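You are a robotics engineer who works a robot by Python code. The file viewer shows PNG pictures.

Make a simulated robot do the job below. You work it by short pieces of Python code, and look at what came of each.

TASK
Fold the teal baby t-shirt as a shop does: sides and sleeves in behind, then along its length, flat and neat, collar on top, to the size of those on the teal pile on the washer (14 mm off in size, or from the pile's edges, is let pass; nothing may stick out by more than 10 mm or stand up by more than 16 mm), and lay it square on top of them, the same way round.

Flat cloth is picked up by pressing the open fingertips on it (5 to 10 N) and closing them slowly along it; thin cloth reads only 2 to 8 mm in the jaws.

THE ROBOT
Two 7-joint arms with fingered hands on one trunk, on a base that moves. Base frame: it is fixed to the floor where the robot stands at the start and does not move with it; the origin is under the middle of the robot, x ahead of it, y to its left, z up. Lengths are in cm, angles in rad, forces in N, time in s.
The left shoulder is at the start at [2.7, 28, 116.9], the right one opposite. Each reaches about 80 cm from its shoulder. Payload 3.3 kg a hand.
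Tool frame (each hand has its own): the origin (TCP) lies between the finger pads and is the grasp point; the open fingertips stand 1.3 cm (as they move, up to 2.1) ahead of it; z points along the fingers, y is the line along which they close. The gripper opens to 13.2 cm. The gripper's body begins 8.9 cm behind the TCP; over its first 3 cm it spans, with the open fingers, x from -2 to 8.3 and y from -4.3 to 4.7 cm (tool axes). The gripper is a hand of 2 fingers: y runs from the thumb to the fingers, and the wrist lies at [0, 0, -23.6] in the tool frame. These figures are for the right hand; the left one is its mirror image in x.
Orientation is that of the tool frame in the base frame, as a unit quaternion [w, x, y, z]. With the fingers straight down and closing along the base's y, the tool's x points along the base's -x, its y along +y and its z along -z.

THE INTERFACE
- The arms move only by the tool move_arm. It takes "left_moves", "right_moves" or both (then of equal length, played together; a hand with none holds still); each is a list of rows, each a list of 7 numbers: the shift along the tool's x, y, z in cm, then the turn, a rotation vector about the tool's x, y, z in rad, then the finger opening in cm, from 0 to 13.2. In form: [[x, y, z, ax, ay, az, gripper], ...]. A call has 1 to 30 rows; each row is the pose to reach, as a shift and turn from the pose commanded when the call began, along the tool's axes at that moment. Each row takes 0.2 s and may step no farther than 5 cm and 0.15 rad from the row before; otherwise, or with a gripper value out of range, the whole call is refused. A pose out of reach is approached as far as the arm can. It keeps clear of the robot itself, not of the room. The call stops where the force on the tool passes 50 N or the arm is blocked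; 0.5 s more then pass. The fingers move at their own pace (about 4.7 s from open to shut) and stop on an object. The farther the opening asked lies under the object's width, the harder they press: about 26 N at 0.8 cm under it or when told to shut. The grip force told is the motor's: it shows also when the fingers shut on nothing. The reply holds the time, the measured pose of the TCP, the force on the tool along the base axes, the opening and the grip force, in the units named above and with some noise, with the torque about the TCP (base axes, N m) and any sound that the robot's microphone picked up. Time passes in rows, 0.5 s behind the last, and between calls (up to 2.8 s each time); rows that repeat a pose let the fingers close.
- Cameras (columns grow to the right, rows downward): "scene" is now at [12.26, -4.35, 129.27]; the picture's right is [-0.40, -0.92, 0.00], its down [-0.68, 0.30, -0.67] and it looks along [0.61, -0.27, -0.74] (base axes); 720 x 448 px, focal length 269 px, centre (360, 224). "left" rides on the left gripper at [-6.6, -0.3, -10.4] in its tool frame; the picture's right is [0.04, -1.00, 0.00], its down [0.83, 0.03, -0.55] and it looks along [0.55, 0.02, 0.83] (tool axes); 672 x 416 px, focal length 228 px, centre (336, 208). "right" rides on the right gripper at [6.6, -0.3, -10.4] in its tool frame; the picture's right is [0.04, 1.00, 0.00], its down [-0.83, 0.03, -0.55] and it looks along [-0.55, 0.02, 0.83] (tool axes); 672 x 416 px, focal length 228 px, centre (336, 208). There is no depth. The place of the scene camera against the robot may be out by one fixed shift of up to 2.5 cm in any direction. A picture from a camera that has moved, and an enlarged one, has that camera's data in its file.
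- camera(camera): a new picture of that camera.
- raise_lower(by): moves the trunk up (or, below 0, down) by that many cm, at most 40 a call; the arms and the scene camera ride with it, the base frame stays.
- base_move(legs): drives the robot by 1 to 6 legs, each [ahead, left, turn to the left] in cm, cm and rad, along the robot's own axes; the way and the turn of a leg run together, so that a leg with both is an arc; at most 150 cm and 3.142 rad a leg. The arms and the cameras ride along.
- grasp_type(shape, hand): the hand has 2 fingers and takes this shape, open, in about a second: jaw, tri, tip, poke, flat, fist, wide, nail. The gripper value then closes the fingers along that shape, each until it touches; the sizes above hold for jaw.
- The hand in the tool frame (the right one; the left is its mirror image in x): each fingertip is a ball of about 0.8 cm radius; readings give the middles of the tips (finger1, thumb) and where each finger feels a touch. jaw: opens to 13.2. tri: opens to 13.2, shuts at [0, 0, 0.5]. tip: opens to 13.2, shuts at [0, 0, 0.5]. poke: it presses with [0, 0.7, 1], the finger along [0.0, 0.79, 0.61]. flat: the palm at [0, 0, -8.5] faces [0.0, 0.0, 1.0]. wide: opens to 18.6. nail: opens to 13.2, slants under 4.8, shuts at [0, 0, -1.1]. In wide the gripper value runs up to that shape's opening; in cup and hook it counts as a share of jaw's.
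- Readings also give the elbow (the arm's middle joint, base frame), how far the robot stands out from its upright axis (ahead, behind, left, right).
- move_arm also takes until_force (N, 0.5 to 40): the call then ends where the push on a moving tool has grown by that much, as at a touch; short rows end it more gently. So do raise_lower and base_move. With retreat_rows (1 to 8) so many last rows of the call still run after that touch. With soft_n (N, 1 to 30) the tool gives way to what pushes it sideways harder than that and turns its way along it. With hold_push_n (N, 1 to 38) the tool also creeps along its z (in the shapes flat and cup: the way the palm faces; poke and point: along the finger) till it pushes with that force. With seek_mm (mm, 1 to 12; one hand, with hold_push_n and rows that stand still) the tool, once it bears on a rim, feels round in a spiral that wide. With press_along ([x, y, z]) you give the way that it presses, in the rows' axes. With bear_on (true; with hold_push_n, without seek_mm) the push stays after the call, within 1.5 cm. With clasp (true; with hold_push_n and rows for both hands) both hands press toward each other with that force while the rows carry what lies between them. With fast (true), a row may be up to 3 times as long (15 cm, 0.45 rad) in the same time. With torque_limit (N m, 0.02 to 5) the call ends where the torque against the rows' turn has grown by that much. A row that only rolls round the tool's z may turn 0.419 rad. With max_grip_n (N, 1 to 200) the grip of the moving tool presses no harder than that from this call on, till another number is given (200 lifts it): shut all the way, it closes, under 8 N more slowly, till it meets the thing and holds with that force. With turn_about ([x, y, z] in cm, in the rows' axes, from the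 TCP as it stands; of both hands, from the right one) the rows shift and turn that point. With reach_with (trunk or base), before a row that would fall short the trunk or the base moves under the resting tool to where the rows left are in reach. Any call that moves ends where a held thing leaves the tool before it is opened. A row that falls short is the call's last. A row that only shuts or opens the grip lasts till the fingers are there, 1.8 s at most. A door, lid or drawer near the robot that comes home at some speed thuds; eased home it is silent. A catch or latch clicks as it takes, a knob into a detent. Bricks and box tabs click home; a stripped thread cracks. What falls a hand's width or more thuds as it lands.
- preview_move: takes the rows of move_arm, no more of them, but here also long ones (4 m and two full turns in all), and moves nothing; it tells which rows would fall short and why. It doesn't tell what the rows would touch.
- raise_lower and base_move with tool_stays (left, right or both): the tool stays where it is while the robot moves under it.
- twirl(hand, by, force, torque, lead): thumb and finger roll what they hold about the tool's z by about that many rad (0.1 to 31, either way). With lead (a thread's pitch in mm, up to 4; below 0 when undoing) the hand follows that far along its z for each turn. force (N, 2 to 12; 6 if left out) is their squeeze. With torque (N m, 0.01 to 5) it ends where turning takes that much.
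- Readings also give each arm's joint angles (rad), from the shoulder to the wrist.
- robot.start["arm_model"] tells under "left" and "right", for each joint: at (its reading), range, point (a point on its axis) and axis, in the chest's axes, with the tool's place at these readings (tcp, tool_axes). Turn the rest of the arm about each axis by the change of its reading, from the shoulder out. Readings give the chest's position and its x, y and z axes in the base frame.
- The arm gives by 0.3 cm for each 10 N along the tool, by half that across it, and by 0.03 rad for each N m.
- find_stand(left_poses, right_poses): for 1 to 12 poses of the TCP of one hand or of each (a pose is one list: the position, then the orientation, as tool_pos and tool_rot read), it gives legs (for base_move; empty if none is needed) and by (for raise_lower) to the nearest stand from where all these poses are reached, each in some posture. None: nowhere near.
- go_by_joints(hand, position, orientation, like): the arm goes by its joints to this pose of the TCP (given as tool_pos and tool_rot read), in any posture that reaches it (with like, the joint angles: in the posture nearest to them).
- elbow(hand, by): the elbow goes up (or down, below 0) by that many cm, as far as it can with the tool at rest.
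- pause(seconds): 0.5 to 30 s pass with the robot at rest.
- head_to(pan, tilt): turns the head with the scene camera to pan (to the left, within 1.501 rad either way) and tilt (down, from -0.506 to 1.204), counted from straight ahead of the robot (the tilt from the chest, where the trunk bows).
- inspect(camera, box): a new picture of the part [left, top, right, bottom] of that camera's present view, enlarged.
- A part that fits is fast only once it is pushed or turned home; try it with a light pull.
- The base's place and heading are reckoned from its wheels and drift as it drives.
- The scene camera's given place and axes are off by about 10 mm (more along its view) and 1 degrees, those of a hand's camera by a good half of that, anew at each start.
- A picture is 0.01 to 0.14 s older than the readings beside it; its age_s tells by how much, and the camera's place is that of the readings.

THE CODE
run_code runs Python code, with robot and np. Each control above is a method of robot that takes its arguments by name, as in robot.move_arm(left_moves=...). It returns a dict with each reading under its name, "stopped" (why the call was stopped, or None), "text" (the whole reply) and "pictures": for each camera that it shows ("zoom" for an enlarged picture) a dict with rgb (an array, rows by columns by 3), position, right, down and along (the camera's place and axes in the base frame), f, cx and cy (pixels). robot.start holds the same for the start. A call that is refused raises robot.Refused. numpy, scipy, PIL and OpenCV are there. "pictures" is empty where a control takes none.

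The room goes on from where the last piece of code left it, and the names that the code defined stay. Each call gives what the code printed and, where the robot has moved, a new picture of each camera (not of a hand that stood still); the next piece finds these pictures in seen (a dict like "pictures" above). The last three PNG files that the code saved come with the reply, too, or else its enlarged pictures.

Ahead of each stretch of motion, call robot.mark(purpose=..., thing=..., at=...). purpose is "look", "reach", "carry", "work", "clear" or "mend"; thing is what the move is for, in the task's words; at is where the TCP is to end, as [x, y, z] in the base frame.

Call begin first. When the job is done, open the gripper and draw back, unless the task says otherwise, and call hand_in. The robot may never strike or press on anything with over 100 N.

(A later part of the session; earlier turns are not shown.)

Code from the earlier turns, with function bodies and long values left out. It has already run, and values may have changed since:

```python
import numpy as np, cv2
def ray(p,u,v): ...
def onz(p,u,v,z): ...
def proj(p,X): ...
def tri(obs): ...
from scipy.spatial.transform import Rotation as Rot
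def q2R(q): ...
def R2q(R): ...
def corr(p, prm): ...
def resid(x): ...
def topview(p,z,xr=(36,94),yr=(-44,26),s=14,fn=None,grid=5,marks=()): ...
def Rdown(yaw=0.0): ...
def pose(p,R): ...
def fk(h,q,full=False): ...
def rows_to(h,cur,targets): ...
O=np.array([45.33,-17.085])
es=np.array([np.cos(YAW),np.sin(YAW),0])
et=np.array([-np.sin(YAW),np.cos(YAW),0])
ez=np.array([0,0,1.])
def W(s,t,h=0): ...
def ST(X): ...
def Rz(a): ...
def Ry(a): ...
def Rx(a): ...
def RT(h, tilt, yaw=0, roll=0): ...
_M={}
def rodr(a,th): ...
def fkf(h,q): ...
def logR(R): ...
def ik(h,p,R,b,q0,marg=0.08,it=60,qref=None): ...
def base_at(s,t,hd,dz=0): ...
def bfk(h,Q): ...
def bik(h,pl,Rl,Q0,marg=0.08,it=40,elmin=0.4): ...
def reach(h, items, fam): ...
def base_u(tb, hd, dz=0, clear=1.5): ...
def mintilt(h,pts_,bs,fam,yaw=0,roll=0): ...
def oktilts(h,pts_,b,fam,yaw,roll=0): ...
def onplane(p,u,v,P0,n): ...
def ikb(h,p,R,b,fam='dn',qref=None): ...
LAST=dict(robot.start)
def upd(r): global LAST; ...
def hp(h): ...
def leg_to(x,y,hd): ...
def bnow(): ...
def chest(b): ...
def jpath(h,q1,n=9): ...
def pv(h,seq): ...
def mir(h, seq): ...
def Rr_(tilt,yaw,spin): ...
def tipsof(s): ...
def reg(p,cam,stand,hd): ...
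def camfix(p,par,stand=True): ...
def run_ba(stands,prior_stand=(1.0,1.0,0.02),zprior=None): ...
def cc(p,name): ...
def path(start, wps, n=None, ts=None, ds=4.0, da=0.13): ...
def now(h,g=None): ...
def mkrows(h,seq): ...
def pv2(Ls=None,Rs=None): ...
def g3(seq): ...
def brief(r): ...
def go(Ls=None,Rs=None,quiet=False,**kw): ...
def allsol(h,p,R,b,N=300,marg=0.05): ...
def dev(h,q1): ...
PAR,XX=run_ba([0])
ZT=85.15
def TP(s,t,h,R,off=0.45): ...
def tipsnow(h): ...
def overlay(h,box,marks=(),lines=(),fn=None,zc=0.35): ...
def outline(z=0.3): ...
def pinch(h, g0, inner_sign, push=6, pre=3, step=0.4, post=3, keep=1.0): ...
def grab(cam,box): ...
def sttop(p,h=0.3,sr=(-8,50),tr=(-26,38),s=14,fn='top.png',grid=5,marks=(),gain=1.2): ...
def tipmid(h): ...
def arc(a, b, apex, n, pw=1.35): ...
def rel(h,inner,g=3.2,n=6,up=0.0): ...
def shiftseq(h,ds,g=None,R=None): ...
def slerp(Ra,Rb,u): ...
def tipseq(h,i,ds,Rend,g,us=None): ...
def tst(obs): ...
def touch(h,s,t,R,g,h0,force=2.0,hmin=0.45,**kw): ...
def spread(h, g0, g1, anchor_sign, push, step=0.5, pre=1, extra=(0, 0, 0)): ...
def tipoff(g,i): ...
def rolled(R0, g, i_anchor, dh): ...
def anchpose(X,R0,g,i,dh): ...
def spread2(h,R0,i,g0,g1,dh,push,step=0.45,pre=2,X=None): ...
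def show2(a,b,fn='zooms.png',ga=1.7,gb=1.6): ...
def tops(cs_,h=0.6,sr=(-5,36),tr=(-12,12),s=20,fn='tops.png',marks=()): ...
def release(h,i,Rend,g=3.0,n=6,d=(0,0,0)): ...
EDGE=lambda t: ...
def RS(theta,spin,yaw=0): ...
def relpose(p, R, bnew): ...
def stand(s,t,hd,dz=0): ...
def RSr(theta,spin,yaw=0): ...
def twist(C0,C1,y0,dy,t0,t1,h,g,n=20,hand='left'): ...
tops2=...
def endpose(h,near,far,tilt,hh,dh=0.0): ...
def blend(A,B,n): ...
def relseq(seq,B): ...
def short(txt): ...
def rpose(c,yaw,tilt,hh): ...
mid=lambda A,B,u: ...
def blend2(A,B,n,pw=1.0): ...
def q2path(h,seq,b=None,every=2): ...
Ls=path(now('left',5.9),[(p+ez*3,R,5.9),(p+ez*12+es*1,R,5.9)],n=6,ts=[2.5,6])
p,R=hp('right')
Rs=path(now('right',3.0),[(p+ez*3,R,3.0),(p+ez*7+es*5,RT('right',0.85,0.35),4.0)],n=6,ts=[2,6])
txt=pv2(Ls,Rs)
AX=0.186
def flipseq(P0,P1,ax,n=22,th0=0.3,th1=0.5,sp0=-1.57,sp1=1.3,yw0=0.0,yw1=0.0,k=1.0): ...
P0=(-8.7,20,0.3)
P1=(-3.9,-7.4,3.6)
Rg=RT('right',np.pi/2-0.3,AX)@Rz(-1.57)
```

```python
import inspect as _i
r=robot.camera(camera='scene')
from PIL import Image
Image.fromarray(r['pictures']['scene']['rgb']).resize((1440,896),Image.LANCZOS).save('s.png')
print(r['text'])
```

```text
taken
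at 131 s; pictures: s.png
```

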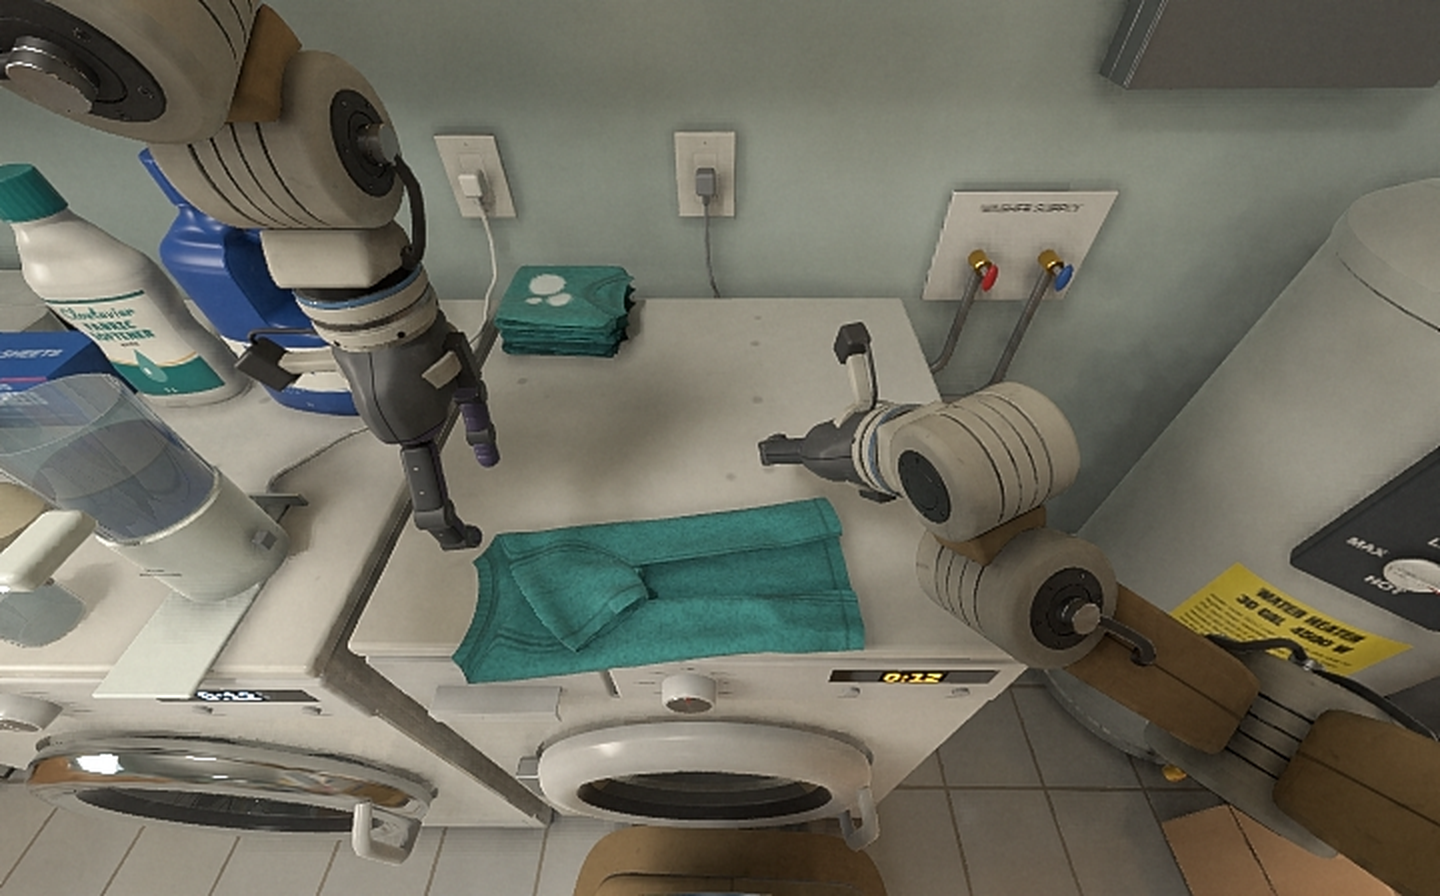

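```python
z1=robot.inspect(camera='scene',box=[210,230,450,360])['pictures']['zoom']
Image.fromarray(np.clip(z1['rgb']*1.3,0,255).astype('u1')).save('z1.png')
z2=robot.inspect(camera='scene',box=[235,120,335,190])['pictures']['zoom']
Image.fromarray(np.clip(z2['rgb']*1.3,0,255).astype('u1')).save('z2.png')
c=cc(z1,'scene')
sttop(c,h=0.8,sr=(-14,14),tr=(-14,32),s=26,grid=2,fn='top.png',marks=[[(EDGE(t),t) for t in (-26,34)]])
print({k:v for k,v in LAST.items() if k not in ('text',)})
print({k:np.round(v,2) for k,v in XX.items()})
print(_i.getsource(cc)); print(PAR)
```

```text
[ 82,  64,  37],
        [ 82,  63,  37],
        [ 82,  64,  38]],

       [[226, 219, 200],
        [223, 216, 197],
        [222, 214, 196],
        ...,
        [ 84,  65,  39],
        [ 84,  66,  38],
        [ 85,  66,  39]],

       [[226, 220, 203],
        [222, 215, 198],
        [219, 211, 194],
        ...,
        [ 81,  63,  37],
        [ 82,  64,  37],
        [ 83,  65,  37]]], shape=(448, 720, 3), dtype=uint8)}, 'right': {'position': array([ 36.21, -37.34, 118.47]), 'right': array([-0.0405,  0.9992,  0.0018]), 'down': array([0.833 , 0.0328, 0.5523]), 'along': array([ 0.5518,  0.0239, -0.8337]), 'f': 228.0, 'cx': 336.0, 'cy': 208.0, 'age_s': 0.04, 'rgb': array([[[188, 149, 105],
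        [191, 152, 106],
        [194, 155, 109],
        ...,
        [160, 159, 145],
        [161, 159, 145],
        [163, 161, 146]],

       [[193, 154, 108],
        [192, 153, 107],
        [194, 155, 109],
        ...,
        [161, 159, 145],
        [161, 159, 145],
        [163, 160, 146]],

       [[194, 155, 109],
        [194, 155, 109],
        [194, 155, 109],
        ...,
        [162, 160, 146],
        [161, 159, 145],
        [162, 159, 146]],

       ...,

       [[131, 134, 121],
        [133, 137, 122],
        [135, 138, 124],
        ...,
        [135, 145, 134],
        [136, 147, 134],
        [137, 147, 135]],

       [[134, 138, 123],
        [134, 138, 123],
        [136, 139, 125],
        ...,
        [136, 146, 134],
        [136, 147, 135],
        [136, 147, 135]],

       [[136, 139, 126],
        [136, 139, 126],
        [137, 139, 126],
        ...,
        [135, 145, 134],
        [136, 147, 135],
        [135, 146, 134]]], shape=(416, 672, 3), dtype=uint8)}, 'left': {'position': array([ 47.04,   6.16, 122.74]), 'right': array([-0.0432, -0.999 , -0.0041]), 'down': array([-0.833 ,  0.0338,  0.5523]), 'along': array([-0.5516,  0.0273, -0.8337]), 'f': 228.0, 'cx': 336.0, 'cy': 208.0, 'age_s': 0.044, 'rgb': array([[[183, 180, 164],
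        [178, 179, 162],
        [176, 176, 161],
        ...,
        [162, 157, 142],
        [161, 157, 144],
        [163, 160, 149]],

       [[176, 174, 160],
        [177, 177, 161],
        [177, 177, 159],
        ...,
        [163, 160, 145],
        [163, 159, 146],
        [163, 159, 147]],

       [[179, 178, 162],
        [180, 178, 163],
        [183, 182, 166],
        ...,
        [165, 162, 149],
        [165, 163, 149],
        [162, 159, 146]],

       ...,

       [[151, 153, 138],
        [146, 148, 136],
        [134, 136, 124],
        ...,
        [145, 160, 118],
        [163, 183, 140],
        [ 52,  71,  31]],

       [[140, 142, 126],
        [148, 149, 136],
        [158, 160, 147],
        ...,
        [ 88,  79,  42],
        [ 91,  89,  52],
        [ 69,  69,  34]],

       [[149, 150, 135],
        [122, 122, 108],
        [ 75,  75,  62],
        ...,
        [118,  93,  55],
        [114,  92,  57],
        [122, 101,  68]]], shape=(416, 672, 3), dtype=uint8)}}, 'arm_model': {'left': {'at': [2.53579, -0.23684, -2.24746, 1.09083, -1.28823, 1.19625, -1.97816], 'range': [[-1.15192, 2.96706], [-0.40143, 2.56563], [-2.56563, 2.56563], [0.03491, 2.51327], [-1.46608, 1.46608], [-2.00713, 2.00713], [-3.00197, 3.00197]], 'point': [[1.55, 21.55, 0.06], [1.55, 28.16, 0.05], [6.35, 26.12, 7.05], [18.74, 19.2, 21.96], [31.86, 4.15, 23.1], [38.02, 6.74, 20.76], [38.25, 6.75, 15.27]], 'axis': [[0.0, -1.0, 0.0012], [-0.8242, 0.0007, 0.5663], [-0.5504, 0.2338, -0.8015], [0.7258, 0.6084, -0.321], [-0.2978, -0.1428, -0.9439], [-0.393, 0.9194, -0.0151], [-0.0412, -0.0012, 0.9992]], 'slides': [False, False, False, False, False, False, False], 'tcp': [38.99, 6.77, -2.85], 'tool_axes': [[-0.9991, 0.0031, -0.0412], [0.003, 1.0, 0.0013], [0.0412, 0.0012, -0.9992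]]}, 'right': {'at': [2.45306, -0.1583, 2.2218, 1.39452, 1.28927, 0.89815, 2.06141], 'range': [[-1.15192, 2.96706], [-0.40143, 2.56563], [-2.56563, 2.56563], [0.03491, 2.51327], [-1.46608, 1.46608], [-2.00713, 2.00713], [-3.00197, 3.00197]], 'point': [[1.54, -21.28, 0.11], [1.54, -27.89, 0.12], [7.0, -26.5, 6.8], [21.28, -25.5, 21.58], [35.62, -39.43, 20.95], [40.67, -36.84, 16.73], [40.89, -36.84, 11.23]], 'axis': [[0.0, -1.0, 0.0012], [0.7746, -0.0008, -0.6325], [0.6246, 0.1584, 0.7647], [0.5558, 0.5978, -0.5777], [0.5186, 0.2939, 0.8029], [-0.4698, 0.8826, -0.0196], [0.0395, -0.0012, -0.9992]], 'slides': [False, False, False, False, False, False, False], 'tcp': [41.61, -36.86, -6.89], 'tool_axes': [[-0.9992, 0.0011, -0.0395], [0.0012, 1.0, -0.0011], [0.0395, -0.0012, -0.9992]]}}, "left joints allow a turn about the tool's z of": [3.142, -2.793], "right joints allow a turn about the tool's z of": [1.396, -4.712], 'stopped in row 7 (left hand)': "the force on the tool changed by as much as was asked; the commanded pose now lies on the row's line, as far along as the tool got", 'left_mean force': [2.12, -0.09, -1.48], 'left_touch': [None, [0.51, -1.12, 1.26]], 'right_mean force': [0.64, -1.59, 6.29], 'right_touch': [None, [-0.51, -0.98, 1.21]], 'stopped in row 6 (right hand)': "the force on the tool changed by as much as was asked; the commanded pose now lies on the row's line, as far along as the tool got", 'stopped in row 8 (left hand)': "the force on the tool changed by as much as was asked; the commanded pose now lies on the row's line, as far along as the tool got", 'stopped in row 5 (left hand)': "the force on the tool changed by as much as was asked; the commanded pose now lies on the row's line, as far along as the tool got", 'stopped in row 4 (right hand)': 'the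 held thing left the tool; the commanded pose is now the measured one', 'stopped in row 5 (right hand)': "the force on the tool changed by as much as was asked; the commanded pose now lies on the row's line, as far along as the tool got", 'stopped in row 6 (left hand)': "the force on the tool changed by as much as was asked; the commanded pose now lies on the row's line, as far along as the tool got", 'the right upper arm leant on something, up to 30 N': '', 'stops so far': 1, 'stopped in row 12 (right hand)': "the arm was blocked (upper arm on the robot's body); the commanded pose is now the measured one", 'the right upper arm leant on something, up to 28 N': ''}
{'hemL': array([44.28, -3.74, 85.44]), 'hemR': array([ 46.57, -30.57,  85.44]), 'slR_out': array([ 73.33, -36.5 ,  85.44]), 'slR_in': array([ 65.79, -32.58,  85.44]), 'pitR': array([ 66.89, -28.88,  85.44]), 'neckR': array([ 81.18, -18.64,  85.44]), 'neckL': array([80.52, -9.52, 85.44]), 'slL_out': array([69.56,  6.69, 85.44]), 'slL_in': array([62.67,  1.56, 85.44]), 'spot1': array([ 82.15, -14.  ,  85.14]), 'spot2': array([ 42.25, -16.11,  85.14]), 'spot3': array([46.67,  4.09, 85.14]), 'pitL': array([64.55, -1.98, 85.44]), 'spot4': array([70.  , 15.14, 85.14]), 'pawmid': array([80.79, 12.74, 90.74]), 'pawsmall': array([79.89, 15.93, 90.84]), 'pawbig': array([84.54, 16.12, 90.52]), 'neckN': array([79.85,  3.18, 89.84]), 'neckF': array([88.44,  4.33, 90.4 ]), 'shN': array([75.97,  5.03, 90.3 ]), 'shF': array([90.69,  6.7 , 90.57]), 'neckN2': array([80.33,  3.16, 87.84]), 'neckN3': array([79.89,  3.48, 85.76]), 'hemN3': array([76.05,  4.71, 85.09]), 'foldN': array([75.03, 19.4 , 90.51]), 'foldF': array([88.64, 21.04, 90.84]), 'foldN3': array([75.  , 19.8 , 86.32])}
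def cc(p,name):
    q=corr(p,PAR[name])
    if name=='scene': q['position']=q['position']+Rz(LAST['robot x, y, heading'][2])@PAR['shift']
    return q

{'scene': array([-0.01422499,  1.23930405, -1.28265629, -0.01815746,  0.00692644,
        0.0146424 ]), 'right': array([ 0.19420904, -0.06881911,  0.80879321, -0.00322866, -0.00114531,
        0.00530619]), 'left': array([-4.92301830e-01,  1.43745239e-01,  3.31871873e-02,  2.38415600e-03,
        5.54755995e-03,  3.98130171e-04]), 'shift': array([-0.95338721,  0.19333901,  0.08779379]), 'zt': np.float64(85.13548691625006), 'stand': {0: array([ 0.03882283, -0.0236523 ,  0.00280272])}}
at 131 s; pictures: z1.png, z2.png, top.png
```

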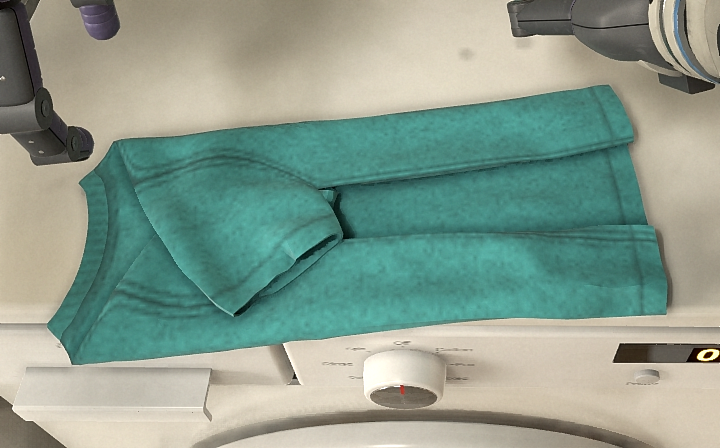

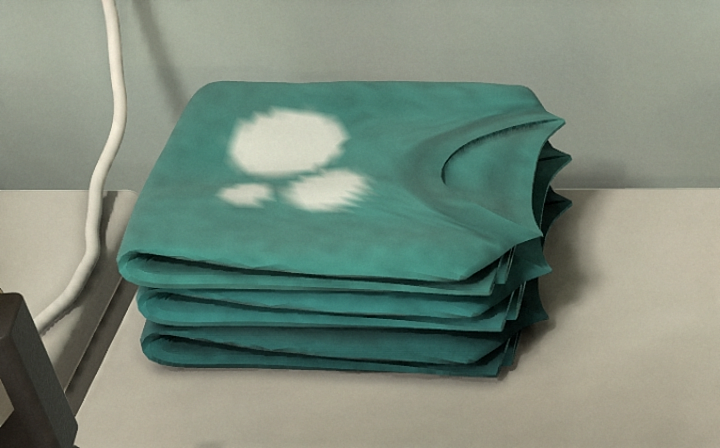

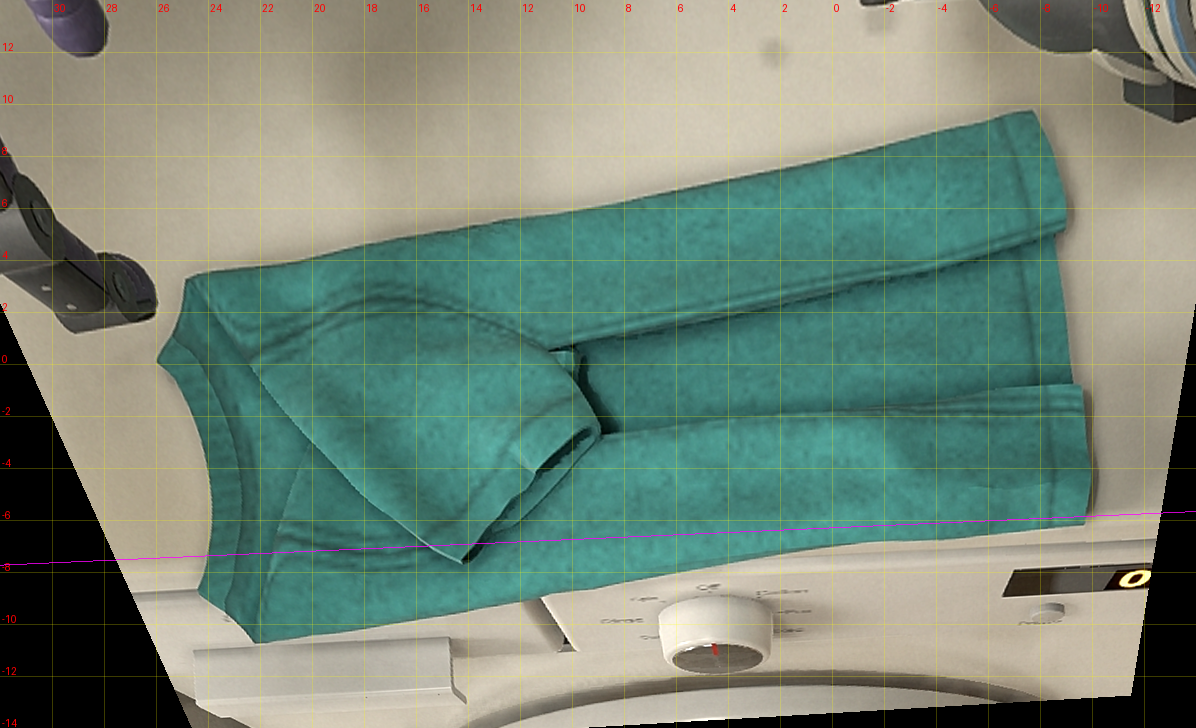

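```python
import time
print(LAST['stands out'],LAST['trunk travel left (down, up)'],LAST['chest axes'])
import os;print(os.cpu_count())
for m in ['mujoco','numba','torch','jax']:
    try: __import__(m);print(m,'yes')
    except Exception as e: print(m,'no')
```

```text
[49.0, 30.0, 45.0, 38.0] [-45.3, 30.8] [[0.9934, 0.1089, -0.0358], [-0.109, 0.994, -0.0004], [0.0355, 0.0043, 0.9994]]
2
mujoco yes
numba no
torch no
jax no
at 131 s; pictures: none, as the robot has not moved
```

```python
import itertools
def chestB(Bs):
    C=[chest(b) for b in Bs];return np.array([c[0] for c in C]),np.array([c[1] for c in C])
def seqscan(h,seq,Bs,q0s,marg=0.1,it0=50,it=14):
    c,Cx=chestB(Bs);N=len(Bs);M=len(q0s)
    c=np.repeat(c,M,0);Cx=np.repeat(Cx,M,0);Q=np.tile(np.array(q0s,float),(N,1))
    emax=np.zeros(N*M);jump=np.zeros(N*M);Qs=[];Ps=[]
    for k,(p,R,g) in enumerate(seq):
        pl=np.einsum('nji,nj->ni',Cx,p-c);Rl=Cx.transpose(0,2,1)@R
        Qn,e,P=bik(h,pl,Rl,Q,marg=marg,it=it0 if k==0 else it,elmin=0.35)
        if k: jump=np.maximum(jump,np.abs(Qn-Q).max(1))
        Q=Qn;emax=np.maximum(emax,e);Qs.append(Q);Ps.append(P)
    Qs=np.array(Qs);Ps=np.array(Ps)
    return emax.reshape(N,M),jump.reshape(N,M),Qs.reshape(-1,N,M,7),Ps.reshape(-1,N,M,7,3)
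def arcpt(P0,P1,u,k=1.0):
    P0=np.array(P0,float);P1=np.array(P1,float);r=np.linalg.norm((P1-P0)[:2])/2;ph=np.pi*u
    p=P0+(P1-P0)*(1-np.cos(ph))/2;p[2]=P0[2]+(P1[2]-P0[2])*u+(r*k-(P0[2]+P1[2])/2+0.5)*np.sin(ph);return p
us=np.linspace(0,1,9)
def Lseq(th,ps0,ps1,s0=1.4,s1=-1.1):
    o=[]
    for u in us:
        R=RT('left',np.pi/2-th,0.12+ps0+(ps1-ps0)*u)@Rz(s0+(s1-s0)*u);o.append((TP(*arcpt((-7,-8.4,0.5),(-8.3,21.5,3),u),R),R,0))
    return o
def Rseq(ta0,ta1,r0=1.0,r1=-0.3):
    o=[]
    for u in us:
        R=RT('right',ta0+(ta1-ta0)*u,0.12,r0+(r1-r0)*u);o.append((TP(*arcpt((7,-6.5,1.5),(2,23,3),u),R),R,0))
    return o
grid=list(itertools.product([-38,-44,-50,-56,-62],[-15,-7,1,9,17,25],[0.1,0.35,0.6,0.85],[-8,0,8]))
grid=[g for g in grid if not(g[0]>-42 and g[2]>0.2)]
Bs=[stand(*g) for g in grid]
qLup=LAST['left_joint angles'];qRdn=LAST['right_joint angles']
qLdn=[0.5,0.3,0.9,2.0,-0.6,-1.3,-1.5];qRup=[2.28,0.3,2.0,1.8,1.2,0.8,1.5]
RES={}
t0=time.time()
for nm,sq in [('R00',Rseq(0,0.1)),('R03',Rseq(0.15,0.45)),('R05',Rseq(0.3,0.7))]:
    RES[nm]=seqscan('right',sq,Bs,[qRdn,qRup]);e=RES[nm][0];print(nm,(e<0.3).sum(0))
for th in (0.35,0.6):
  for ps in ((0,0),(-0.4,0),(0.3,-0.3)):
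    nm='L%g_%g_%g'%(th,*ps);RES[nm]=seqscan('left',Lseq(th,*ps),Bs,[qLdn,qLup]);e=RES[nm][0];print(nm,(e<0.3).sum(0))
print(time.time()-t0)
for a in [k for k in RES if k[0]=='R']:
  for b in [k for k in RES if k[0]=='L']:
    for i in (0,1):
      for j in (0,1):
        m=(RES[a][0][:,i]<0.3)&(RES[b][0][:,j]<0.3)&(RES[a][1][:,i]<1)&(RES[b][1][:,j]<1)
        if m.sum(): print(a,i,b,j,m.sum(),[grid[k] for k in np.where(m)[0]][:8])
```

```text
R00 [0 2]
R03 [0 0]
R05 [2 0]
L0.35_0_0 [15 10]
L0.35_-0.4_0 [47 50]
L0.35_0.3_-0.3 [2 0]
L0.6_0_0 [22 15]
L0.6_-0.4_0 [42 34]
L0.6_0.3_-0.3 [3 0]
11.476000547409058
at 131 s; pictures: none, as the robot has not moved
```

```python
def feas(h,poses,Bs,q0s,marg=0.08,it=30):
    c,Cx=chestB(Bs);N=len(Bs);M=len(q0s);out=[];QQ=[]
    c=np.repeat(c,M,0);Cx=np.repeat(Cx,M,0)
    for p,R in poses:
        Q=np.tile(np.array(q0s,float),(N,1))
        Q,e,P=bik(h,np.einsum('nji,nj->ni',Cx,p-c),Cx.transpose(0,2,1)@R,Q,marg=marg,it=it,elmin=0.35)
        ok=(e<0.3)&~((Q[:,1]<-0.1)&(Q[:,0]<0.5))
        out.append(ok.reshape(N,M));QQ.append(Q.reshape(N,M,7))
    return np.array(out),np.array(QQ)
grid=list(itertools.product([-37,-43,-50,-57],[-24,-16,-8,0,8,16,24],[-0.2,0.1,0.4,0.7,1.0],[0]))
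grid=[g for g in grid if not(g[0]>-42 and abs(g[2]-0.1)>0.2)]
Bs=[stand(*g) for g in grid];G=np.array(grid)
FR={};FL={};t0=time.time()
for u,rolls in [(0.08,(0.8,1.05)),(0.5,(0,0.4,0.7)),(1.0,(-0.4,-0.1,0.2))]:
    cand=[(ta,ro) for ta in (-0.2,0.1,0.4,0.7) for ro in rolls]
    ps=[(TP(*arcpt((7,-6.5,1.5),(2,23,3),u),RT('right',ta,0.12,ro)),RT('right',ta,0.12,ro)) for ta,ro in cand]
    ok,Q=feas('right',ps,Bs,[qRdn,qRup]);FR[u]=(cand,ok,Q)
    print('R',u,[(c_,ok[i].sum(0).tolist()) for i,c_ in enumerate(cand)])
for u,sp in [(0,(1.1,1.5)),(0.5,(0,0.4)),(1.0,(-1.2,-0.7))]:
    cand=[(th,ps_,s_) for th in (0.35,0.65) for ps_ in (-0.7,-0.35,0,0.35) for s_ in sp]
    ps=[]
    for th,ps_,s_ in cand:
        R=RT('left',np.pi/2-th,0.12+ps_)@Rz(s_);ps.append((TP(*arcpt((-7,-8.4,0.5),(-8.3,21.5,3),u),R),R))
    ok,Q=feas('left',ps,Bs,[qLdn,qLup]);FL[u]=(cand,ok,Q)
    print('L',u,[(c_,ok[i].sum(0).tolist()) for i,c_ in enumerate(cand)])
print(time.time()-t0,len(grid))
for k,g in enumerate(grid):
    a=[FR[u][1][:,k].sum(0).tolist() for u in FR];b=[FL[u][1][:,k].sum(0).tolist() for u in FL]
    sc=sum(max(x)>0 for x in a+b)
    if sc>=5: print(g,a,b)
```

```text
R 0.08 [((-0.2, 0.8), [6, 23]), ((-0.2, 1.05), [7, 8]), ((0.1, 0.8), [15, 33]), ((0.1, 1.05), [13, 14]), ((0.4, 0.8), [25, 29]), ((0.4, 1.05), [20, 15]), ((0.7, 0.8), [35, 12]), ((0.7, 1.05), [27, 16])]
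R 0.5 [((-0.2, 0), [0, 19]), ((-0.2, 0.4), [3, 27]), ((-0.2, 0.7), [5, 30]), ((0.1, 0), [4, 19]), ((0.1, 0.4), [5, 27]), ((0.1, 0.7), [8, 31]), ((0.4, 0), [6, 10]), ((0.4, 0.4), [13, 14]), ((0.4, 0.7), [21, 17]), ((0.7, 0), [19, 2]), ((0.7, 0.4), [40, 5]), ((0.7, 0.7), [39, 4])]
R 1.0 [((-0.2, -0.4), [0, 6]), ((-0.2, -0.1), [1, 11]), ((-0.2, 0.2), [7, 18]), ((0.1, -0.4), [0, 2]), ((0.1, -0.1), [6, 8]), ((0.1, 0.2), [9, 13]), ((0.4, -0.4), [3, 1]), ((0.4, -0.1), [9, 2]), ((0.4, 0.2), [28, 4]), ((0.7, -0.4), [8, 0]), ((0.7, -0.1), [25, 0]), ((0.7, 0.2), [44, 1])]
L 0 [((0.35, -0.7, 1.1), [18, 52]), ((0.35, -0.7, 1.5), [20, 65]), ((0.35, -0.35, 1.1), [23, 29]), ((0.35, -0.35, 1.5), [23, 48]), ((0.35, 0, 1.1), [15, 12]), ((0.35, 0, 1.5), [15, 11]), ((0.35, 0.35, 1.1), [5, 1]), ((0.35, 0.35, 1.5), [5, 1]), ((0.65, -0.7, 1.1), [34, 47]), ((0.65, -0.7, 1.5), [32, 56]), ((0.65, -0.35, 1.1), [39, 31]), ((0.65, -0.35, 1.5), [39, 40]), ((0.65, 0, 1.1), [28, 12]), ((0.65, 0, 1.5), [28, 15]), ((0.65, 0.35, 1.1), [9, 1]), ((0.65, 0.35, 1.5), [9, 2])]
L 0.5 [((0.35, -0.7, 0), [22, 46]), ((0.35, -0.7, 0.4), [25, 44]), ((0.35, -0.35, 0), [29, 35]), ((0.35, -0.35, 0.4), [30, 28]), ((0.35, 0, 0), [27, 21]), ((0.35, 0, 0.4), [29, 17]), ((0.35, 0.35, 0), [14, 9]), ((0.35, 0.35, 0.4), [15, 7]), ((0.65, -0.7, 0), [12, 55]), ((0.65, -0.7, 0.4), [12, 44]), ((0.65, -0.35, 0), [21, 40]), ((0.65, -0.35, 0.4), [20, 38]), ((0.65, 0, 0), [19, 29]), ((0.65, 0, 0.4), [20, 28]), ((0.65, 0.35, 0), [10, 19]), ((0.65, 0.35, 0.4), [10, 19])]
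L 1.0 [((0.35, -0.7, -1.2), [82, 81]), ((0.35, -0.7, -0.7), [53, 66]), ((0.35, -0.35, -1.2), [73, 71]), ((0.35, -0.35, -0.7), [60, 60]), ((0.35, 0, -1.2), [45, 46]), ((0.35, 0, -0.7), [47, 41]), ((0.35, 0.35, -1.2), [25, 32]), ((0.35, 0.35, -0.7), [33, 32]), ((0.65, -0.7, -1.2), [68, 83]), ((0.65, -0.7, -0.7), [53, 81]), ((0.65, -0.35, -1.2), [74, 73]), ((0.65, -0.35, -0.7), [71, 73]), ((0.65, 0, -1.2), [63, 52]), ((0.65, 0, -0.7), [66, 52]), ((0.65, 0.35, -1.2), [46, 33]), ((0.65, 0.35, -0.7), [46, 33])]
8.532002449035645 112
(-43, -24, 0.7, 0) [[3, 1], [4, 1], [0, 0]] [[6, 13], [6, 11], [15, 16]]
(-43, -24, 1.0, 0) [[3, 3], [2, 2], [0, 0]] [[2, 12], [4, 16], [11, 14]]
(-43, -16, 0.7, 0) [[2, 2], [3, 1], [0, 0]] [[4, 9], [3, 8], [13, 13]]
(-43, -16, 1.0, 0) [[0, 3], [0, 2], [5, 0]] [[2, 12], [6, 14], [13, 15]]
(-43, -8, 0.7, 0) [[0, 2], [1, 1], [2, 0]] [[2, 8], [4, 9], [13, 12]]
(-43, -8, 1.0, 0) [[0, 4], [0, 4], [4, 2]] [[2, 6], [2, 9], [11, 15]]
(-43, 0, 0.4, 0) [[0, 0], [2, 0], [1, 0]] [[4, 6], [1, 4], [8, 7]]
(-43, 0, 0.7, 0) [[0, 5], [0, 3], [2, 1]] [[2, 4], [6, 8], [12, 13]]
(-43, 0, 1.0, 0) [[0, 5], [0, 4], [0, 2]] [[0, 0], [0, 5], [10, 16]]
(-43, 8, 1.0, 0) [[0, 4], [0, 4], [0, 3]] [[0, 0], [2, 2], [7, 12]]
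(-50, -24, 0.7, 0) [[3, 4], [6, 1], [0, 0]] [[6, 13], [6, 15], [16, 16]]
(-50, -24, 1.0, 0) [[3, 4], [8, 4], [0, 0]] [[6, 12], [6, 16], [12, 12]]
(-50, -16, 0.4, 0) [[2, 0], [2, 0], [0, 0]] [[8, 10], [4, 8], [14, 12]]
(-50, -16, 0.7, 0) [[3, 2], [7, 0], [0, 0]] [[6, 12], [8, 12], [16, 16]]
(-50, -16, 1.0, 0) [[1, 4], [2, 5], [4, 0]] [[2, 4], [7, 13], [11, 14]]
(-50, -8, 0.4, 0) [[1, 0], [3, 0], [0, 0]] [[6, 9], [9, 9], [13, 13]]
(-50, -8, 0.7, 0) [[1, 2], [3, 1], [2, 0]] [[4, 8], [6, 13], [15, 16]]
(-50, -8, 1.0, 0) [[0, 7], [0, 6], [8, 0]] [[0, 0], [5, 9], [12, 16]]
(-50, 0, 0.4, 0) [[0, 0], [3, 0], [1, 0]] [[2, 4], [10, 7], [14, 8]]
(-50, 0, 0.7, 0) [[0, 2], [1, 5], [8, 0]] [[2, 2], [4, 9], [14, 14]]
(-50, 0, 1.0, 0) [[0, 6], [0, 7], [1, 1]] [[0, 0], [4, 4], [9, 12]]
(-50, 8, 0.1, 0) [[4, 0], [2, 0], [0, 0]] [[4, 4], [5, 6], [7, 4]]
(-50, 8, 0.4, 0) [[1, 0], [2, 0], [3, 0]] [[0, 0], [4, 4], [13, 8]]
(-50, 8, 0.7, 0) [[0, 5], [0, 7], [2, 1]] [[0, 0], [5, 5], [12, 12]]
(-50, 16, 0.1, 0) [[6, 0], [5, 0], [2, 0]] [[0, 0], [8, 4], [7, 4]]
(-50, 24, -0.2, 0) [[2, 0], [1, 0], [1, 0]] [[0, 0], [4, 2], [4, 2]]
(-50, 24, 0.1, 0) [[3, 0], [3, 0], [5, 0]] [[0, 0], [2, 2], [7, 4]]
(-57, -24, 0.7, 0) [[6, 4], [5, 0], [0, 0]] [[8, 12], [8, 15], [12, 12]]
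(-57, -16, 0.4, 0) [[5, 0], [2, 0], [0, 0]] [[8, 10], [10, 12], [16, 16]]
(-57, -16, 0.7, 0) [[5, 4], [8, 1], [0, 0]] [[6, 8], [10, 14], [16, 16]]
(-57, -16, 1.0, 0) [[2, 5], [3, 5], [2, 1]] [[0, 0], [4, 5], [7, 8]]
(-57, -8, 0.4, 0) [[6, 1], [4, 0], [0, 0]] [[6, 8], [10, 11], [15, 16]]
(-57, -8, 0.7, 0) [[4, 3], [8, 2], [1, 0]] [[2, 2], [6, 12], [15, 16]]
(-57, -8, 1.0, 0) [[0, 6], [2, 8], [6, 2]] [[0, 0], [3, 4], [6, 8]]
(-57, 0, 0.1, 0) [[4, 0], [2, 0], [0, 0]] [[6, 6], [6, 9], [11, 10]]
(-57, 0, 0.4, 0) [[4, 0], [7, 0], [0, 0]] [[2, 4], [8, 8], [16, 14]]
(-57, 0, 0.7, 0) [[2, 2], [3, 5], [5, 1]] [[0, 0], [4, 7], [15, 16]]
(-57, 8, 0.1, 0) [[4, 0], [3, 0], [0, 0]] [[4, 4], [10, 8], [9, 10]]
(-57, 8, 0.4, 0) [[5, 0], [7, 0], [3, 0]] [[0, 0], [6, 8], [16, 16]]
(-57, 8, 0.7, 0) [[1, 3], [2, 7], [9, 1]] [[0, 0], [2, 2], [11, 12]]
(-57, 16, -0.2, 0) [[1, 0], [1, 0], [0, 0]] [[4, 2], [8, 6], [5, 6]]
(-57, 16, 0.1, 0) [[4, 0], [3, 0], [1, 0]] [[0, 0], [6, 4], [13, 7]]
(-57, 16, 0.4, 0) [[4, 0], [3, 0], [6, 0]] [[0, 0], [2, 2], [12, 12]]
(-57, 24, 0.1, 0) [[3, 0], [7, 0], [4, 0]] [[0, 0], [2, 4], [12, 9]]
at 131 s; pictures: none, as the robot has not moved
```

```python
def mkL(th,ps0,ps1,D,s0=1.4,s1=-1.0):
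    o=[]
    for u,sg,w in [(0,s0,0),(0.17,s0*0.6,0.2),(0.33,0.2,0.5),(0.67,0.2,0.5),(0.83,s1*0.45,0.8),(1,s1,1)]:
        R=RT('left',np.pi/2-th,0.12+ps0+(ps1-ps0)*w)@Rz(sg);p=arcpt((-7,-8.4,0.5),(-8.3,21.5,3),u)
        if u>0.5:p[1]-=D
        o.append((TP(*p,R),R,0))
    return o
def mkR(ta0,ta1,D,r0=1.0,r1=-0.2):
    o=[]
    for u,ro,w in [(-1,r0,0),(0.08,r0,0),(0.2,0.7*r0,0.2),(0.33,0.35,0.5),(0.67,0.35,0.5),(0.83,0.1,0.8),(1,r1,1)]:
        R=RT('right',ta0+(ta1-ta0)*w,0.12,ro);p=arcpt((7,-6.5,1.5),(2,23,3),u) if u>=0 else np.array([0,-10,2.])
        if u>0.5:p[1]-=D
        o.append((TP(*p,R),R,0))
    return o
def mirq(q): return np.array(q)*[1,1,-1,1,-1,1,-1]
qRs=[qRdn,[0.3,0.8,-0.3,1.9,0.2,-1.2,1.2],[1.2,1.2,0.8,1.6,0.9,-0.3,1.5],qRup]
qLs=[mirq(q) for q in qRs[:3]]+[qLup]
grid=list(itertools.product([-44,-50,-56,-62],[-20,-12,-4,4,12],[0.1,0.35,0.6,0.85],[-6,4]))
Bs=[stand(*g) for g in grid]
def score(h,sq):
    e,j,Q,P=seqscan(h,sq,Bs,qRs if h=='right' else qLs,marg=0.15,it0=35,it=12)
    ok=(e<0.3)&(j<1.2)&~((Q[...,1]<-0.05)&(Q[...,0]<0.6)).any(0)
    return ok,Q
R2={};t0=time.time()
for D in (0,15.5):
    for ta in ((0.1,0.2),(0.35,0.45),(0.55,0.65)):
        R2[D,'R',ta]=score('right',mkR(*ta,D));print(D,'R',ta,R2[D,'R',ta][0].sum(0))
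    for pr in ((0.45,0,0),(0.45,-0.25,-0.25),(0.45,-0.5,-0.3)):
        R2[D,'L',pr]=score('left',mkL(*pr,D));print(D,'L',pr,R2[D,'L',pr][0].sum(0))
print(time.time()-t0)
for a in R2:
  for b in R2:
    if a[1]=='R' and b[1]=='L' and a[0]==b[0]:
        m=R2[a][0].any(1)&R2[b][0].any(1)
        if m.sum(): print(a,b,[(grid[k],np.where(R2[a][0][k])[0].tolist(),np.where(R2[b][0][k])[0].tolist()) for k in np.where(m)[0]])
```

```text
0 R (0.1, 0.2) [0 0 0 0]
0 R (0.35, 0.45) [0 0 0 0]
0 R (0.55, 0.65) [0 0 0 0]
0 L (0.45, 0, 0) [11  8  4  5]
0 L (0.45, -0.25, -0.25) [ 7  8 10 15]
0 L (0.45, -0.5, -0.3) [ 8  6 13 24]
15.5 R (0.1, 0.2) [0 0 0 0]
15.5 R (0.35, 0.45) [2 2 0 0]
15.5 R (0.55, 0.65) [1 4 0 0]
15.5 L (0.45, 0, 0) [14 15  7 13]
15.5 L (0.45, -0.25, -0.25) [ 9 10 10 20]
15.5 L (0.45, -0.5, -0.3) [ 8  9 14 31]
9.669286727905273
at 131 s; pictures: none, as the robot has not moved
```

```python
from scipy.optimize import least_squares
AX2=0.13
uW=-np.sin(AX2)*es+np.cos(AX2)*et;vW=np.cos(AX2)*es+np.sin(AX2)*et
KU=np.array([0.0,0.1,0.21,0.33,0.67,0.83,1.0])
PL=np.array([W(*arcpt((-6.8,-8.4,0.5),(-8.3,21.5,3),u)) for u in KU])
PR=np.array([W(*arcpt((7,-6.5,1.0),(2,23,3),u)) for u in KU]);PR[0]=W(0,-8.5,1.6);PR[1]=W(7,-5.8,3.0)
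PH=np.array([0.0,0.3,0.66,1.04,2.1,2.6,3.14])
hin=lambda x:np.maximum(x,0)
def spheres(h,T,R,P):
    sx=1 if h=='right' else -1
    loc=np.array([[0,0,-1.5],[0,2.8,-6],[0,-2.8,-6],[0,0,-12],[sx*6.8,0,-10.8],[0,0,-18],[0,0,-23.6]]);rad=[1.3,2.0,2.0,4.6,2.6,4.6,5.5]
    S=T[...,None,:]+np.einsum('...ij,kj->...ki',R,loc)
    S=np.concatenate([S,P[...,[4],:],(P[...,[4],:]+P[...,[3],:])/2,P[...,[3],:]],-2)
    return S,np.array(rad+[5.5,5,6])
def evalX(X,useD=True,det=False):
    # X: N x (5+2*6*7); the posture at knots 3 and 4 is the same if the base drives
    N=len(X);s,t,hd,dz=X[:,0],X[:,1],X[:,2],X[:,3];res=[];SS={};info={}
    B=np.array([O[0],O[1],0])+s[:,None]*es+t[:,None]*et
    Rh=Rot.from_rotvec(np.c_[0*hd,0*hd,hd]).as_matrix();c=B+np.c_[0*dz,0*dz,117.08+dz]+Rh@np.array([1.45,-0.1,0]);Cx=Rh@Ry(0.037)
    sh=np.zeros((7,3))
    if useD: sh[4:]=(PL[4]+PR[4]-PL[3]-PR[3])/2*[1,1,0]
    for i,h in enumerate(('left','right')):
        Q=X[:,4+49*i:53+49*i].reshape(N,7,7);T,R,P,A=bfk(h,Q.reshape(-1,7))
        T=T.reshape(N,7,3);R=R.reshape(N,7,3,3);P=P.reshape(N,7,7,3)
        Sl,rad=spheres(h,T,R,P)
        T=np.einsum('nij,nkj->nki',Cx,T)+c[:,None]+sh;R=Cx[:,None]@R;P=np.einsum('nij,nkmj->nkmi',Cx,P)+c[:,None,None]+sh[:,None]
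        tip=T+0.45*R[...,2];res.append(((tip-(PL if i==0 else PR))*np.array([3,3,3,1,1,3,3])[:,None]).reshape(N,-1))
        y=R[...,1]*SG[h];z=R[...,2]
        lag=np.arctan2(y@uW,y[...,2]);lag=np.where(lag<-1.5,lag+2*np.pi,lag);side=np.arcsin(np.clip(y@vW,-1,1))
        dv=np.cos(lag)[...,None]*uW-np.sin(lag)[...,None]*ez;gam=np.arctan2(z@vW,(z*dv).sum(-1))
        if i==0:
            lo=np.array([-0.1,0,0.3,0.9,1.3,1.9,2.5]);hi=np.array([0.3,0.7,1.2,1.75,2.3,2.9,3.2])
            res+=[10*hin(np.abs(side)-0.6),1.0*side,10*hin(np.abs(gam[:,:1]-1.57)-0.5),1.5*(gam-gam[:,:1]),2*(lag[:,-1:]-3.0)]
        else:
            lo=np.array([0.5,0.4,0.5,0.8,1.1,1.4,1.7]);hi=np.array([0.75,0.8,1.2,1.6,2.1,2.5,2.6])
            res+=[10*hin(np.abs(side)-np.array([.25,.3,.6,.6,.6,.6,.6])),1.0*side,10*hin(np.abs(gam[:,:2])-0.65),1.5*(gam[:,1:]-gam[:,1:2]),2*(lag[:,-1:]-2.2)]
        res+=[10*hin(lo-lag),10*hin(lag-hi)]
        rg=_M[h][5];res+=[(12*hin(rg[:,0]+0.2-Q)).reshape(N,-1),(12*hin(Q-rg[:,1]+0.2)).reshape(N,-1),12*hin(0.6-Q[...,3]),12*hin(0.0-Q[...,1])]
        dq=np.diff(Q,axis=1)*np.array([.8,.8,.8,.8,.8,.8,.2]);
        if useD: dq[:,3]=np.diff(Q,axis=1)[:,3]*10
        res.append(dq.reshape(N,-1))
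        S,_=spheres(h,T,R,P);SS[h]=S
        Ss=(S-W(0,0,0))@es;Sh=S[...,2]-ZT
        dtab=np.hypot(hin(-7-Ss),hin(Sh))-rad
        res.append((2*hin(0.8-dtab[...,3:])).reshape(N,-1))
        dt=np.linalg.norm(np.stack([Sl[...,0],hin(np.abs(Sl[...,1])-6),hin(Sl[...,2]-25)],-1),axis=-1)-rad-15
        res.append((1*hin(1-dt[...,3:])).reshape(N,-1))
        info[h]=dict(Q=Q,T=T,R=R,P=P,lag=lag,side=side,gam=gam,dtab=dtab[...,3:].min(-1),dt=dt[...,3:].min(-1),err=np.linalg.norm(tip-(PL if i==0 else PR),axis=-1))
    d=np.linalg.norm(SS['left'][:,:,:,None]-SS['right'][:,:,None],axis=-1)-rad[:,None]-rad
    res.append((1.5*hin(2.5-d)).reshape(N,-1));info['d']=d.min((2,3))
    a=np.abs(hd-0.04);res.append(np.c_[2*hin(s+10.5+np.maximum(25.5,19*(np.abs(np.cos(a))+np.abs(np.sin(a)))+6)),2*hin(-66-s),2*hin(-18-t),2*hin(t-14),0.03*dz,hin(np.abs(dz)-22)])
    r=np.concatenate(res,1)
    return (r,info) if det else r
def solve(x0,useD,n=45):
    x=x0.copy();lam=1.0;sc=np.r_[15,15,0.4,15,np.ones(98)];r=evalX(x[None],useD)[0]
    for k in range(n):
        J=(evalX(x+np.diag(sc)*1e-5,useD)-r).T/1e-5;H=J.T@J;g=J.T@r
        ls=lam*np.array([0.1,0.4,1,4,30,300]);Xs=np.array([x-sc*np.linalg.solve(H+l*np.eye(len(x)),g) for l in ls]);Rs_=evalX(Xs,useD);cs=(Rs_**2).sum(1);i=cs.argmin()
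        if cs[i]<r@r-1e-4: x=Xs[i];r=Rs_[i];lam=max(ls[i],0.01)
        else:
            lam*=1000
            if lam>1e7:break
    return x,r@r
def rep(x,useD):
    r,I=evalX(x[None],useD,True);print('stand',x[:4].round(2),'cost',round(float((r**2).sum()),1),'gap',I['d'][0].round(1))
    for h in ('left','right'):
        print(' ',h,*[k+str(I[h][k][0].round(2 if k in('lag','side','gam') else 1).tolist()) for k in ('lag','side','gam','dtab','dt','err')]);print('    q',I[h]['Q'][0][[0,1,3,6]].round(1).tolist())
    return I
SG={'left':np.sign((RT('left',1.1,0.12)@Rz(1.5))[2,1]),'right':np.sign(RT('right',0.3,0.12,1.0)[2,1])};print(SG,O)
def init(h,st,q0):
    sq=mkL(0.45,-0.3,-0.3,15.5) if h=='left' else mkR(0.4,0.5,15.5)
    if h=='left': sq=[sq[0]]+sq
    e,j,Q,P=seqscan(h,sq,[stand(*st)],[q0],it0=40,it=10);return Q[:,0,0].ravel()
SOL=[];t0=time.time()
for st in [(-50,-6,0.6,0),(-52,6,0.2,0)]:
  for iL in (0,3):
    for iR in (0,3):
        x0=np.r_[st,init('left',st,qLs[iL]),init('right',st,qRs[iR])];x,cst=solve(x0,True);SOL.append((cst,iL,iR,x));print(st,iL,iR,round(cst,1),x[:4].round(2),round(time.time()-t0))
for s_ in sorted(SOL,key=lambda a:a[0])[:4]: print(s_[1:3]);rep(s_[3],True)
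```

```text
{'left': np.float64(1.0), 'right': np.float64(-1.0)} [ 45.33  -17.085]
(-50, -6, 0.6, 0) 0 0 2.0 [-50.89 -18.     0.68  -8.04] 1
(-50, -6, 0.6, 0) 0 3 5.1 [-41.36 -18.04   1.21  -3.57] 2
(-50, -6, 0.6, 0) 3 0 2.0 [-50.89 -18.     0.68  -8.04] 3
(-50, -6, 0.6, 0) 3 3 5.1 [-41.36 -18.04   1.21  -3.57] 3
(-52, 6, 0.2, 0) 0 0 2.9 [-54.24 -18.     0.67 -10.04] 5
(-52, 6, 0.2, 0) 0 3 38.1 [-42.56  -9.75   1.05   5.06] 5
(-52, 6, 0.2, 0) 3 0 2.7 [-53.12 -18.     0.67  -9.22] 6
(-52, 6, 0.2, 0) 3 3 38.1 [-42.56  -9.75   1.05   5.06] 7
(0, 0)
stand [-50.89 -18.     0.68  -8.04] cost 2.0 gap [4.8 4.  5.3 5.7 4.9 4.4 2.5]
  left lag[0.3, 0.31, 0.68, 1.31, 1.3, 1.91, 2.78] side[0.18, 0.06, 0.04, 0.06, 0.05, 0.03, -0.09] gam[1.83, 1.87, 1.86, 1.84, 1.85, 1.74, 1.65] dtab[7.5, 8.3, 9.7, 11.2, 12.4, 10.6, 9.3] dt[1.0, 1.0, 1.0, 1.0, 1.6, 1.3, 1.0] err[0.0, 0.0, 0.0, 0.2, 0.2, 0.0, 0.0]
    q [[0.8, -0.0, -1.8, 1.6, 0.8, -0.7, 0.9], [0.8, 0.0, -1.7, 1.7, 0.8, -0.6, 0.8], [0.7, 0.0, -1.5, 1.8, 0.9, -0.4, 1.5], [0.5, -0.0, -1.2, 1.7, 0.9, -0.6, 2.8]]
  right lag[0.75, 0.8, 0.91, 1.1, 1.1, 1.4, 2.06] side[0.13, 0.18, 0.0, -0.15, -0.17, -0.19, -0.53] gam[0.58, 0.66, 0.69, 0.75, 0.75, 0.75, 0.96] dtab[4.8, 5.8, 2.9, 2.7, 3.9, 6.2, 6.4] dt[4.0, 7.1, 11.0, 13.3, 13.3, 13.0, 12.5] err[0.0, 0.0, 0.0, 0.1, 0.2, 0.0, 0.0]
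    q [[0.3, -0.0, -0.3, 2.3, 0.8, -1.7, 2.0], [0.5, -0.0, -0.3, 2.0, 0.7, -1.6, 2.1], [0.9, 0.1, -0.5, 1.9, 0.4, -1.8, 2.2], [1.0, -0.0, -1.0, 1.4, 0.2, -1.7, 2.0]]
(3, 0)
stand [-50.89 -18.     0.68  -8.04] cost 2.0 gap [4.8 4.  5.3 5.7 4.9 4.4 2.5]
  left lag[0.3, 0.31, 0.68, 1.31, 1.3, 1.91, 2.78] side[0.18, 0.06, 0.04, 0.06, 0.05, 0.03, -0.09] gam[1.83, 1.87, 1.86, 1.84, 1.85, 1.74, 1.65] dtab[7.5, 8.3, 9.7, 11.2, 12.4, 10.6, 9.3] dt[1.0, 1.0, 1.0, 1.0, 1.6, 1.3, 1.0] err[0.0, 0.0, 0.0, 0.2, 0.2, 0.0, 0.0]
    q [[0.8, -0.0, -1.8, 1.6, 0.8, -0.7, 0.9], [0.8, 0.0, -1.7, 1.7, 0.8, -0.6, 0.8], [0.7, 0.0, -1.5, 1.8, 0.9, -0.4, 1.5], [0.5, -0.0, -1.2, 1.7, 0.9, -0.6, 2.8]]
  right lag[0.75, 0.8, 0.91, 1.1, 1.1, 1.4, 2.06] side[0.13, 0.18, 0.0, -0.15, -0.17, -0.19, -0.53] gam[0.58, 0.66, 0.69, 0.75, 0.75, 0.75, 0.96] dtab[4.8, 5.8, 2.9, 2.7, 3.9, 6.2, 6.4] dt[4.0, 7.1, 11.0, 13.3, 13.3, 13.0, 12.5] err[0.0, 0.0, 0.0, 0.1, 0.2, 0.0, 0.0]
    q [[0.3, -0.0, -0.3, 2.3, 0.8, -1.7, 2.0], [0.5, -0.0, -0.3, 2.0, 0.7, -1.6, 2.1], [0.9, 0.1, -0.5, 1.9, 0.4, -1.8, 2.2], [1.0, -0.0, -1.0, 1.4, 0.2, -1.7, 2.0]]
(3, 0)
stand [-53.12 -18.     0.67  -9.22] cost 2.7 gap [4.  3.  5.3 6.  5.3 3.9 2.5]
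  left lag[0.3, 0.41, 0.95, 1.6, 1.59, 2.1, 2.69] side[0.27, 0.17, 0.18, 0.19, 0.19, 0.11, -0.03] gam[1.83, 1.88, 1.85, 1.82, 1.83, 1.74, 1.63] dtab[7.5, 8.6, 9.9, 11.1, 12.4, 10.5, 9.2] dt[4.8, 4.8, 4.7, 4.7, 5.2, 4.2, 2.4] err[0.0, 0.0, 0.0, 0.2, 0.2, 0.0, 0.0]
    q [[1.0, -0.0, -1.8, 1.6, 0.6, -0.8, 1.2], [1.0, 0.0, -1.8, 1.7, 0.7, -0.7, 1.2], [0.9, 0.1, -1.6, 1.7, 0.9, -0.5, 2.1], [0.5, -0.0, -1.2, 1.6, 0.8, -0.5, 2.8]]
  right lag[0.75, 0.8, 0.93, 1.1, 1.1, 1.4, 2.05] side[0.0, 0.15, -0.07, -0.15, -0.16, -0.18, -0.51] gam[0.55, 0.66, 0.64, 0.72, 0.72, 0.8, 0.99] dtab[4.2, 6.2, 4.1, 4.6, 5.9, 7.3, 6.3] dt[6.5, 9.3, 12.2, 13.6, 13.6, 13.3, 12.8] err[0.0, 0.0, 0.0, 0.2, 0.2, 0.0, 0.0]
    q [[0.4, 0.0, -0.3, 2.2, 1.2, -1.8, 1.4], [0.7, -0.0, -0.3, 1.9, 1.2, -1.7, 1.6], [1.0, 0.0, -0.5, 1.8, 0.6, -1.8, 2.0], [1.1, -0.0, -1.0, 1.4, 0.1, -1.6, 2.0]]
(0, 0)
stand [-54.24 -18.     0.67 -10.04] cost 2.9 gap [3.9 3.5 5.4 6.1 5.3 3.7 2.5]
  left lag[0.3, 0.35, 0.89, 1.55, 1.54, 2.07, 2.65] side[0.27, 0.16, 0.18, 0.21, 0.2, 0.14, 0.0] gam[1.85, 1.91, 1.88, 1.85, 1.86, 1.76, 1.62] dtab[7.5, 8.4, 9.8, 10.9, 12.2, 10.3, 9.2] dt[6.2, 6.3, 6.4, 6.4, 6.9, 5.6, 3.3] err[0.0, 0.0, 0.0, 0.2, 0.2, 0.0, 0.0]
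    q [[1.1, -0.0, -1.8, 1.6, 0.5, -0.8, 1.3], [1.1, 0.0, -1.7, 1.7, 0.6, -0.7, 1.2], [1.0, 0.1, -1.6, 1.7, 0.9, -0.5, 2.1], [0.5, -0.0, -1.2, 1.6, 0.7, -0.5, 2.8]]
  right lag[0.75, 0.8, 0.94, 1.1, 1.1, 1.4, 2.06] side[-0.01, 0.16, -0.07, -0.13, -0.14, -0.17, -0.49] gam[0.57, 0.66, 0.64, 0.72, 0.72, 0.82, 1.01] dtab[4.1, 6.3, 4.8, 5.3, 6.6, 7.7, 6.1] dt[7.0, 10.1, 12.6, 13.7, 13.8, 13.6, 13.1] err[0.0, 0.0, 0.0, 0.2, 0.2, 0.0, 0.0]
    q [[0.5, 0.0, -0.2, 2.2, 1.2, -1.8, 1.4], [0.7, -0.0, -0.3, 1.8, 1.2, -1.7, 1.6], [1.0, 0.0, -0.5, 1.7, 0.6, -1.8, 2.0], [1.1, -0.0, -0.9, 1.3, 0.1, -1.6, 2.0]]
at 131 s; pictures: none, as the robot has not moved
```

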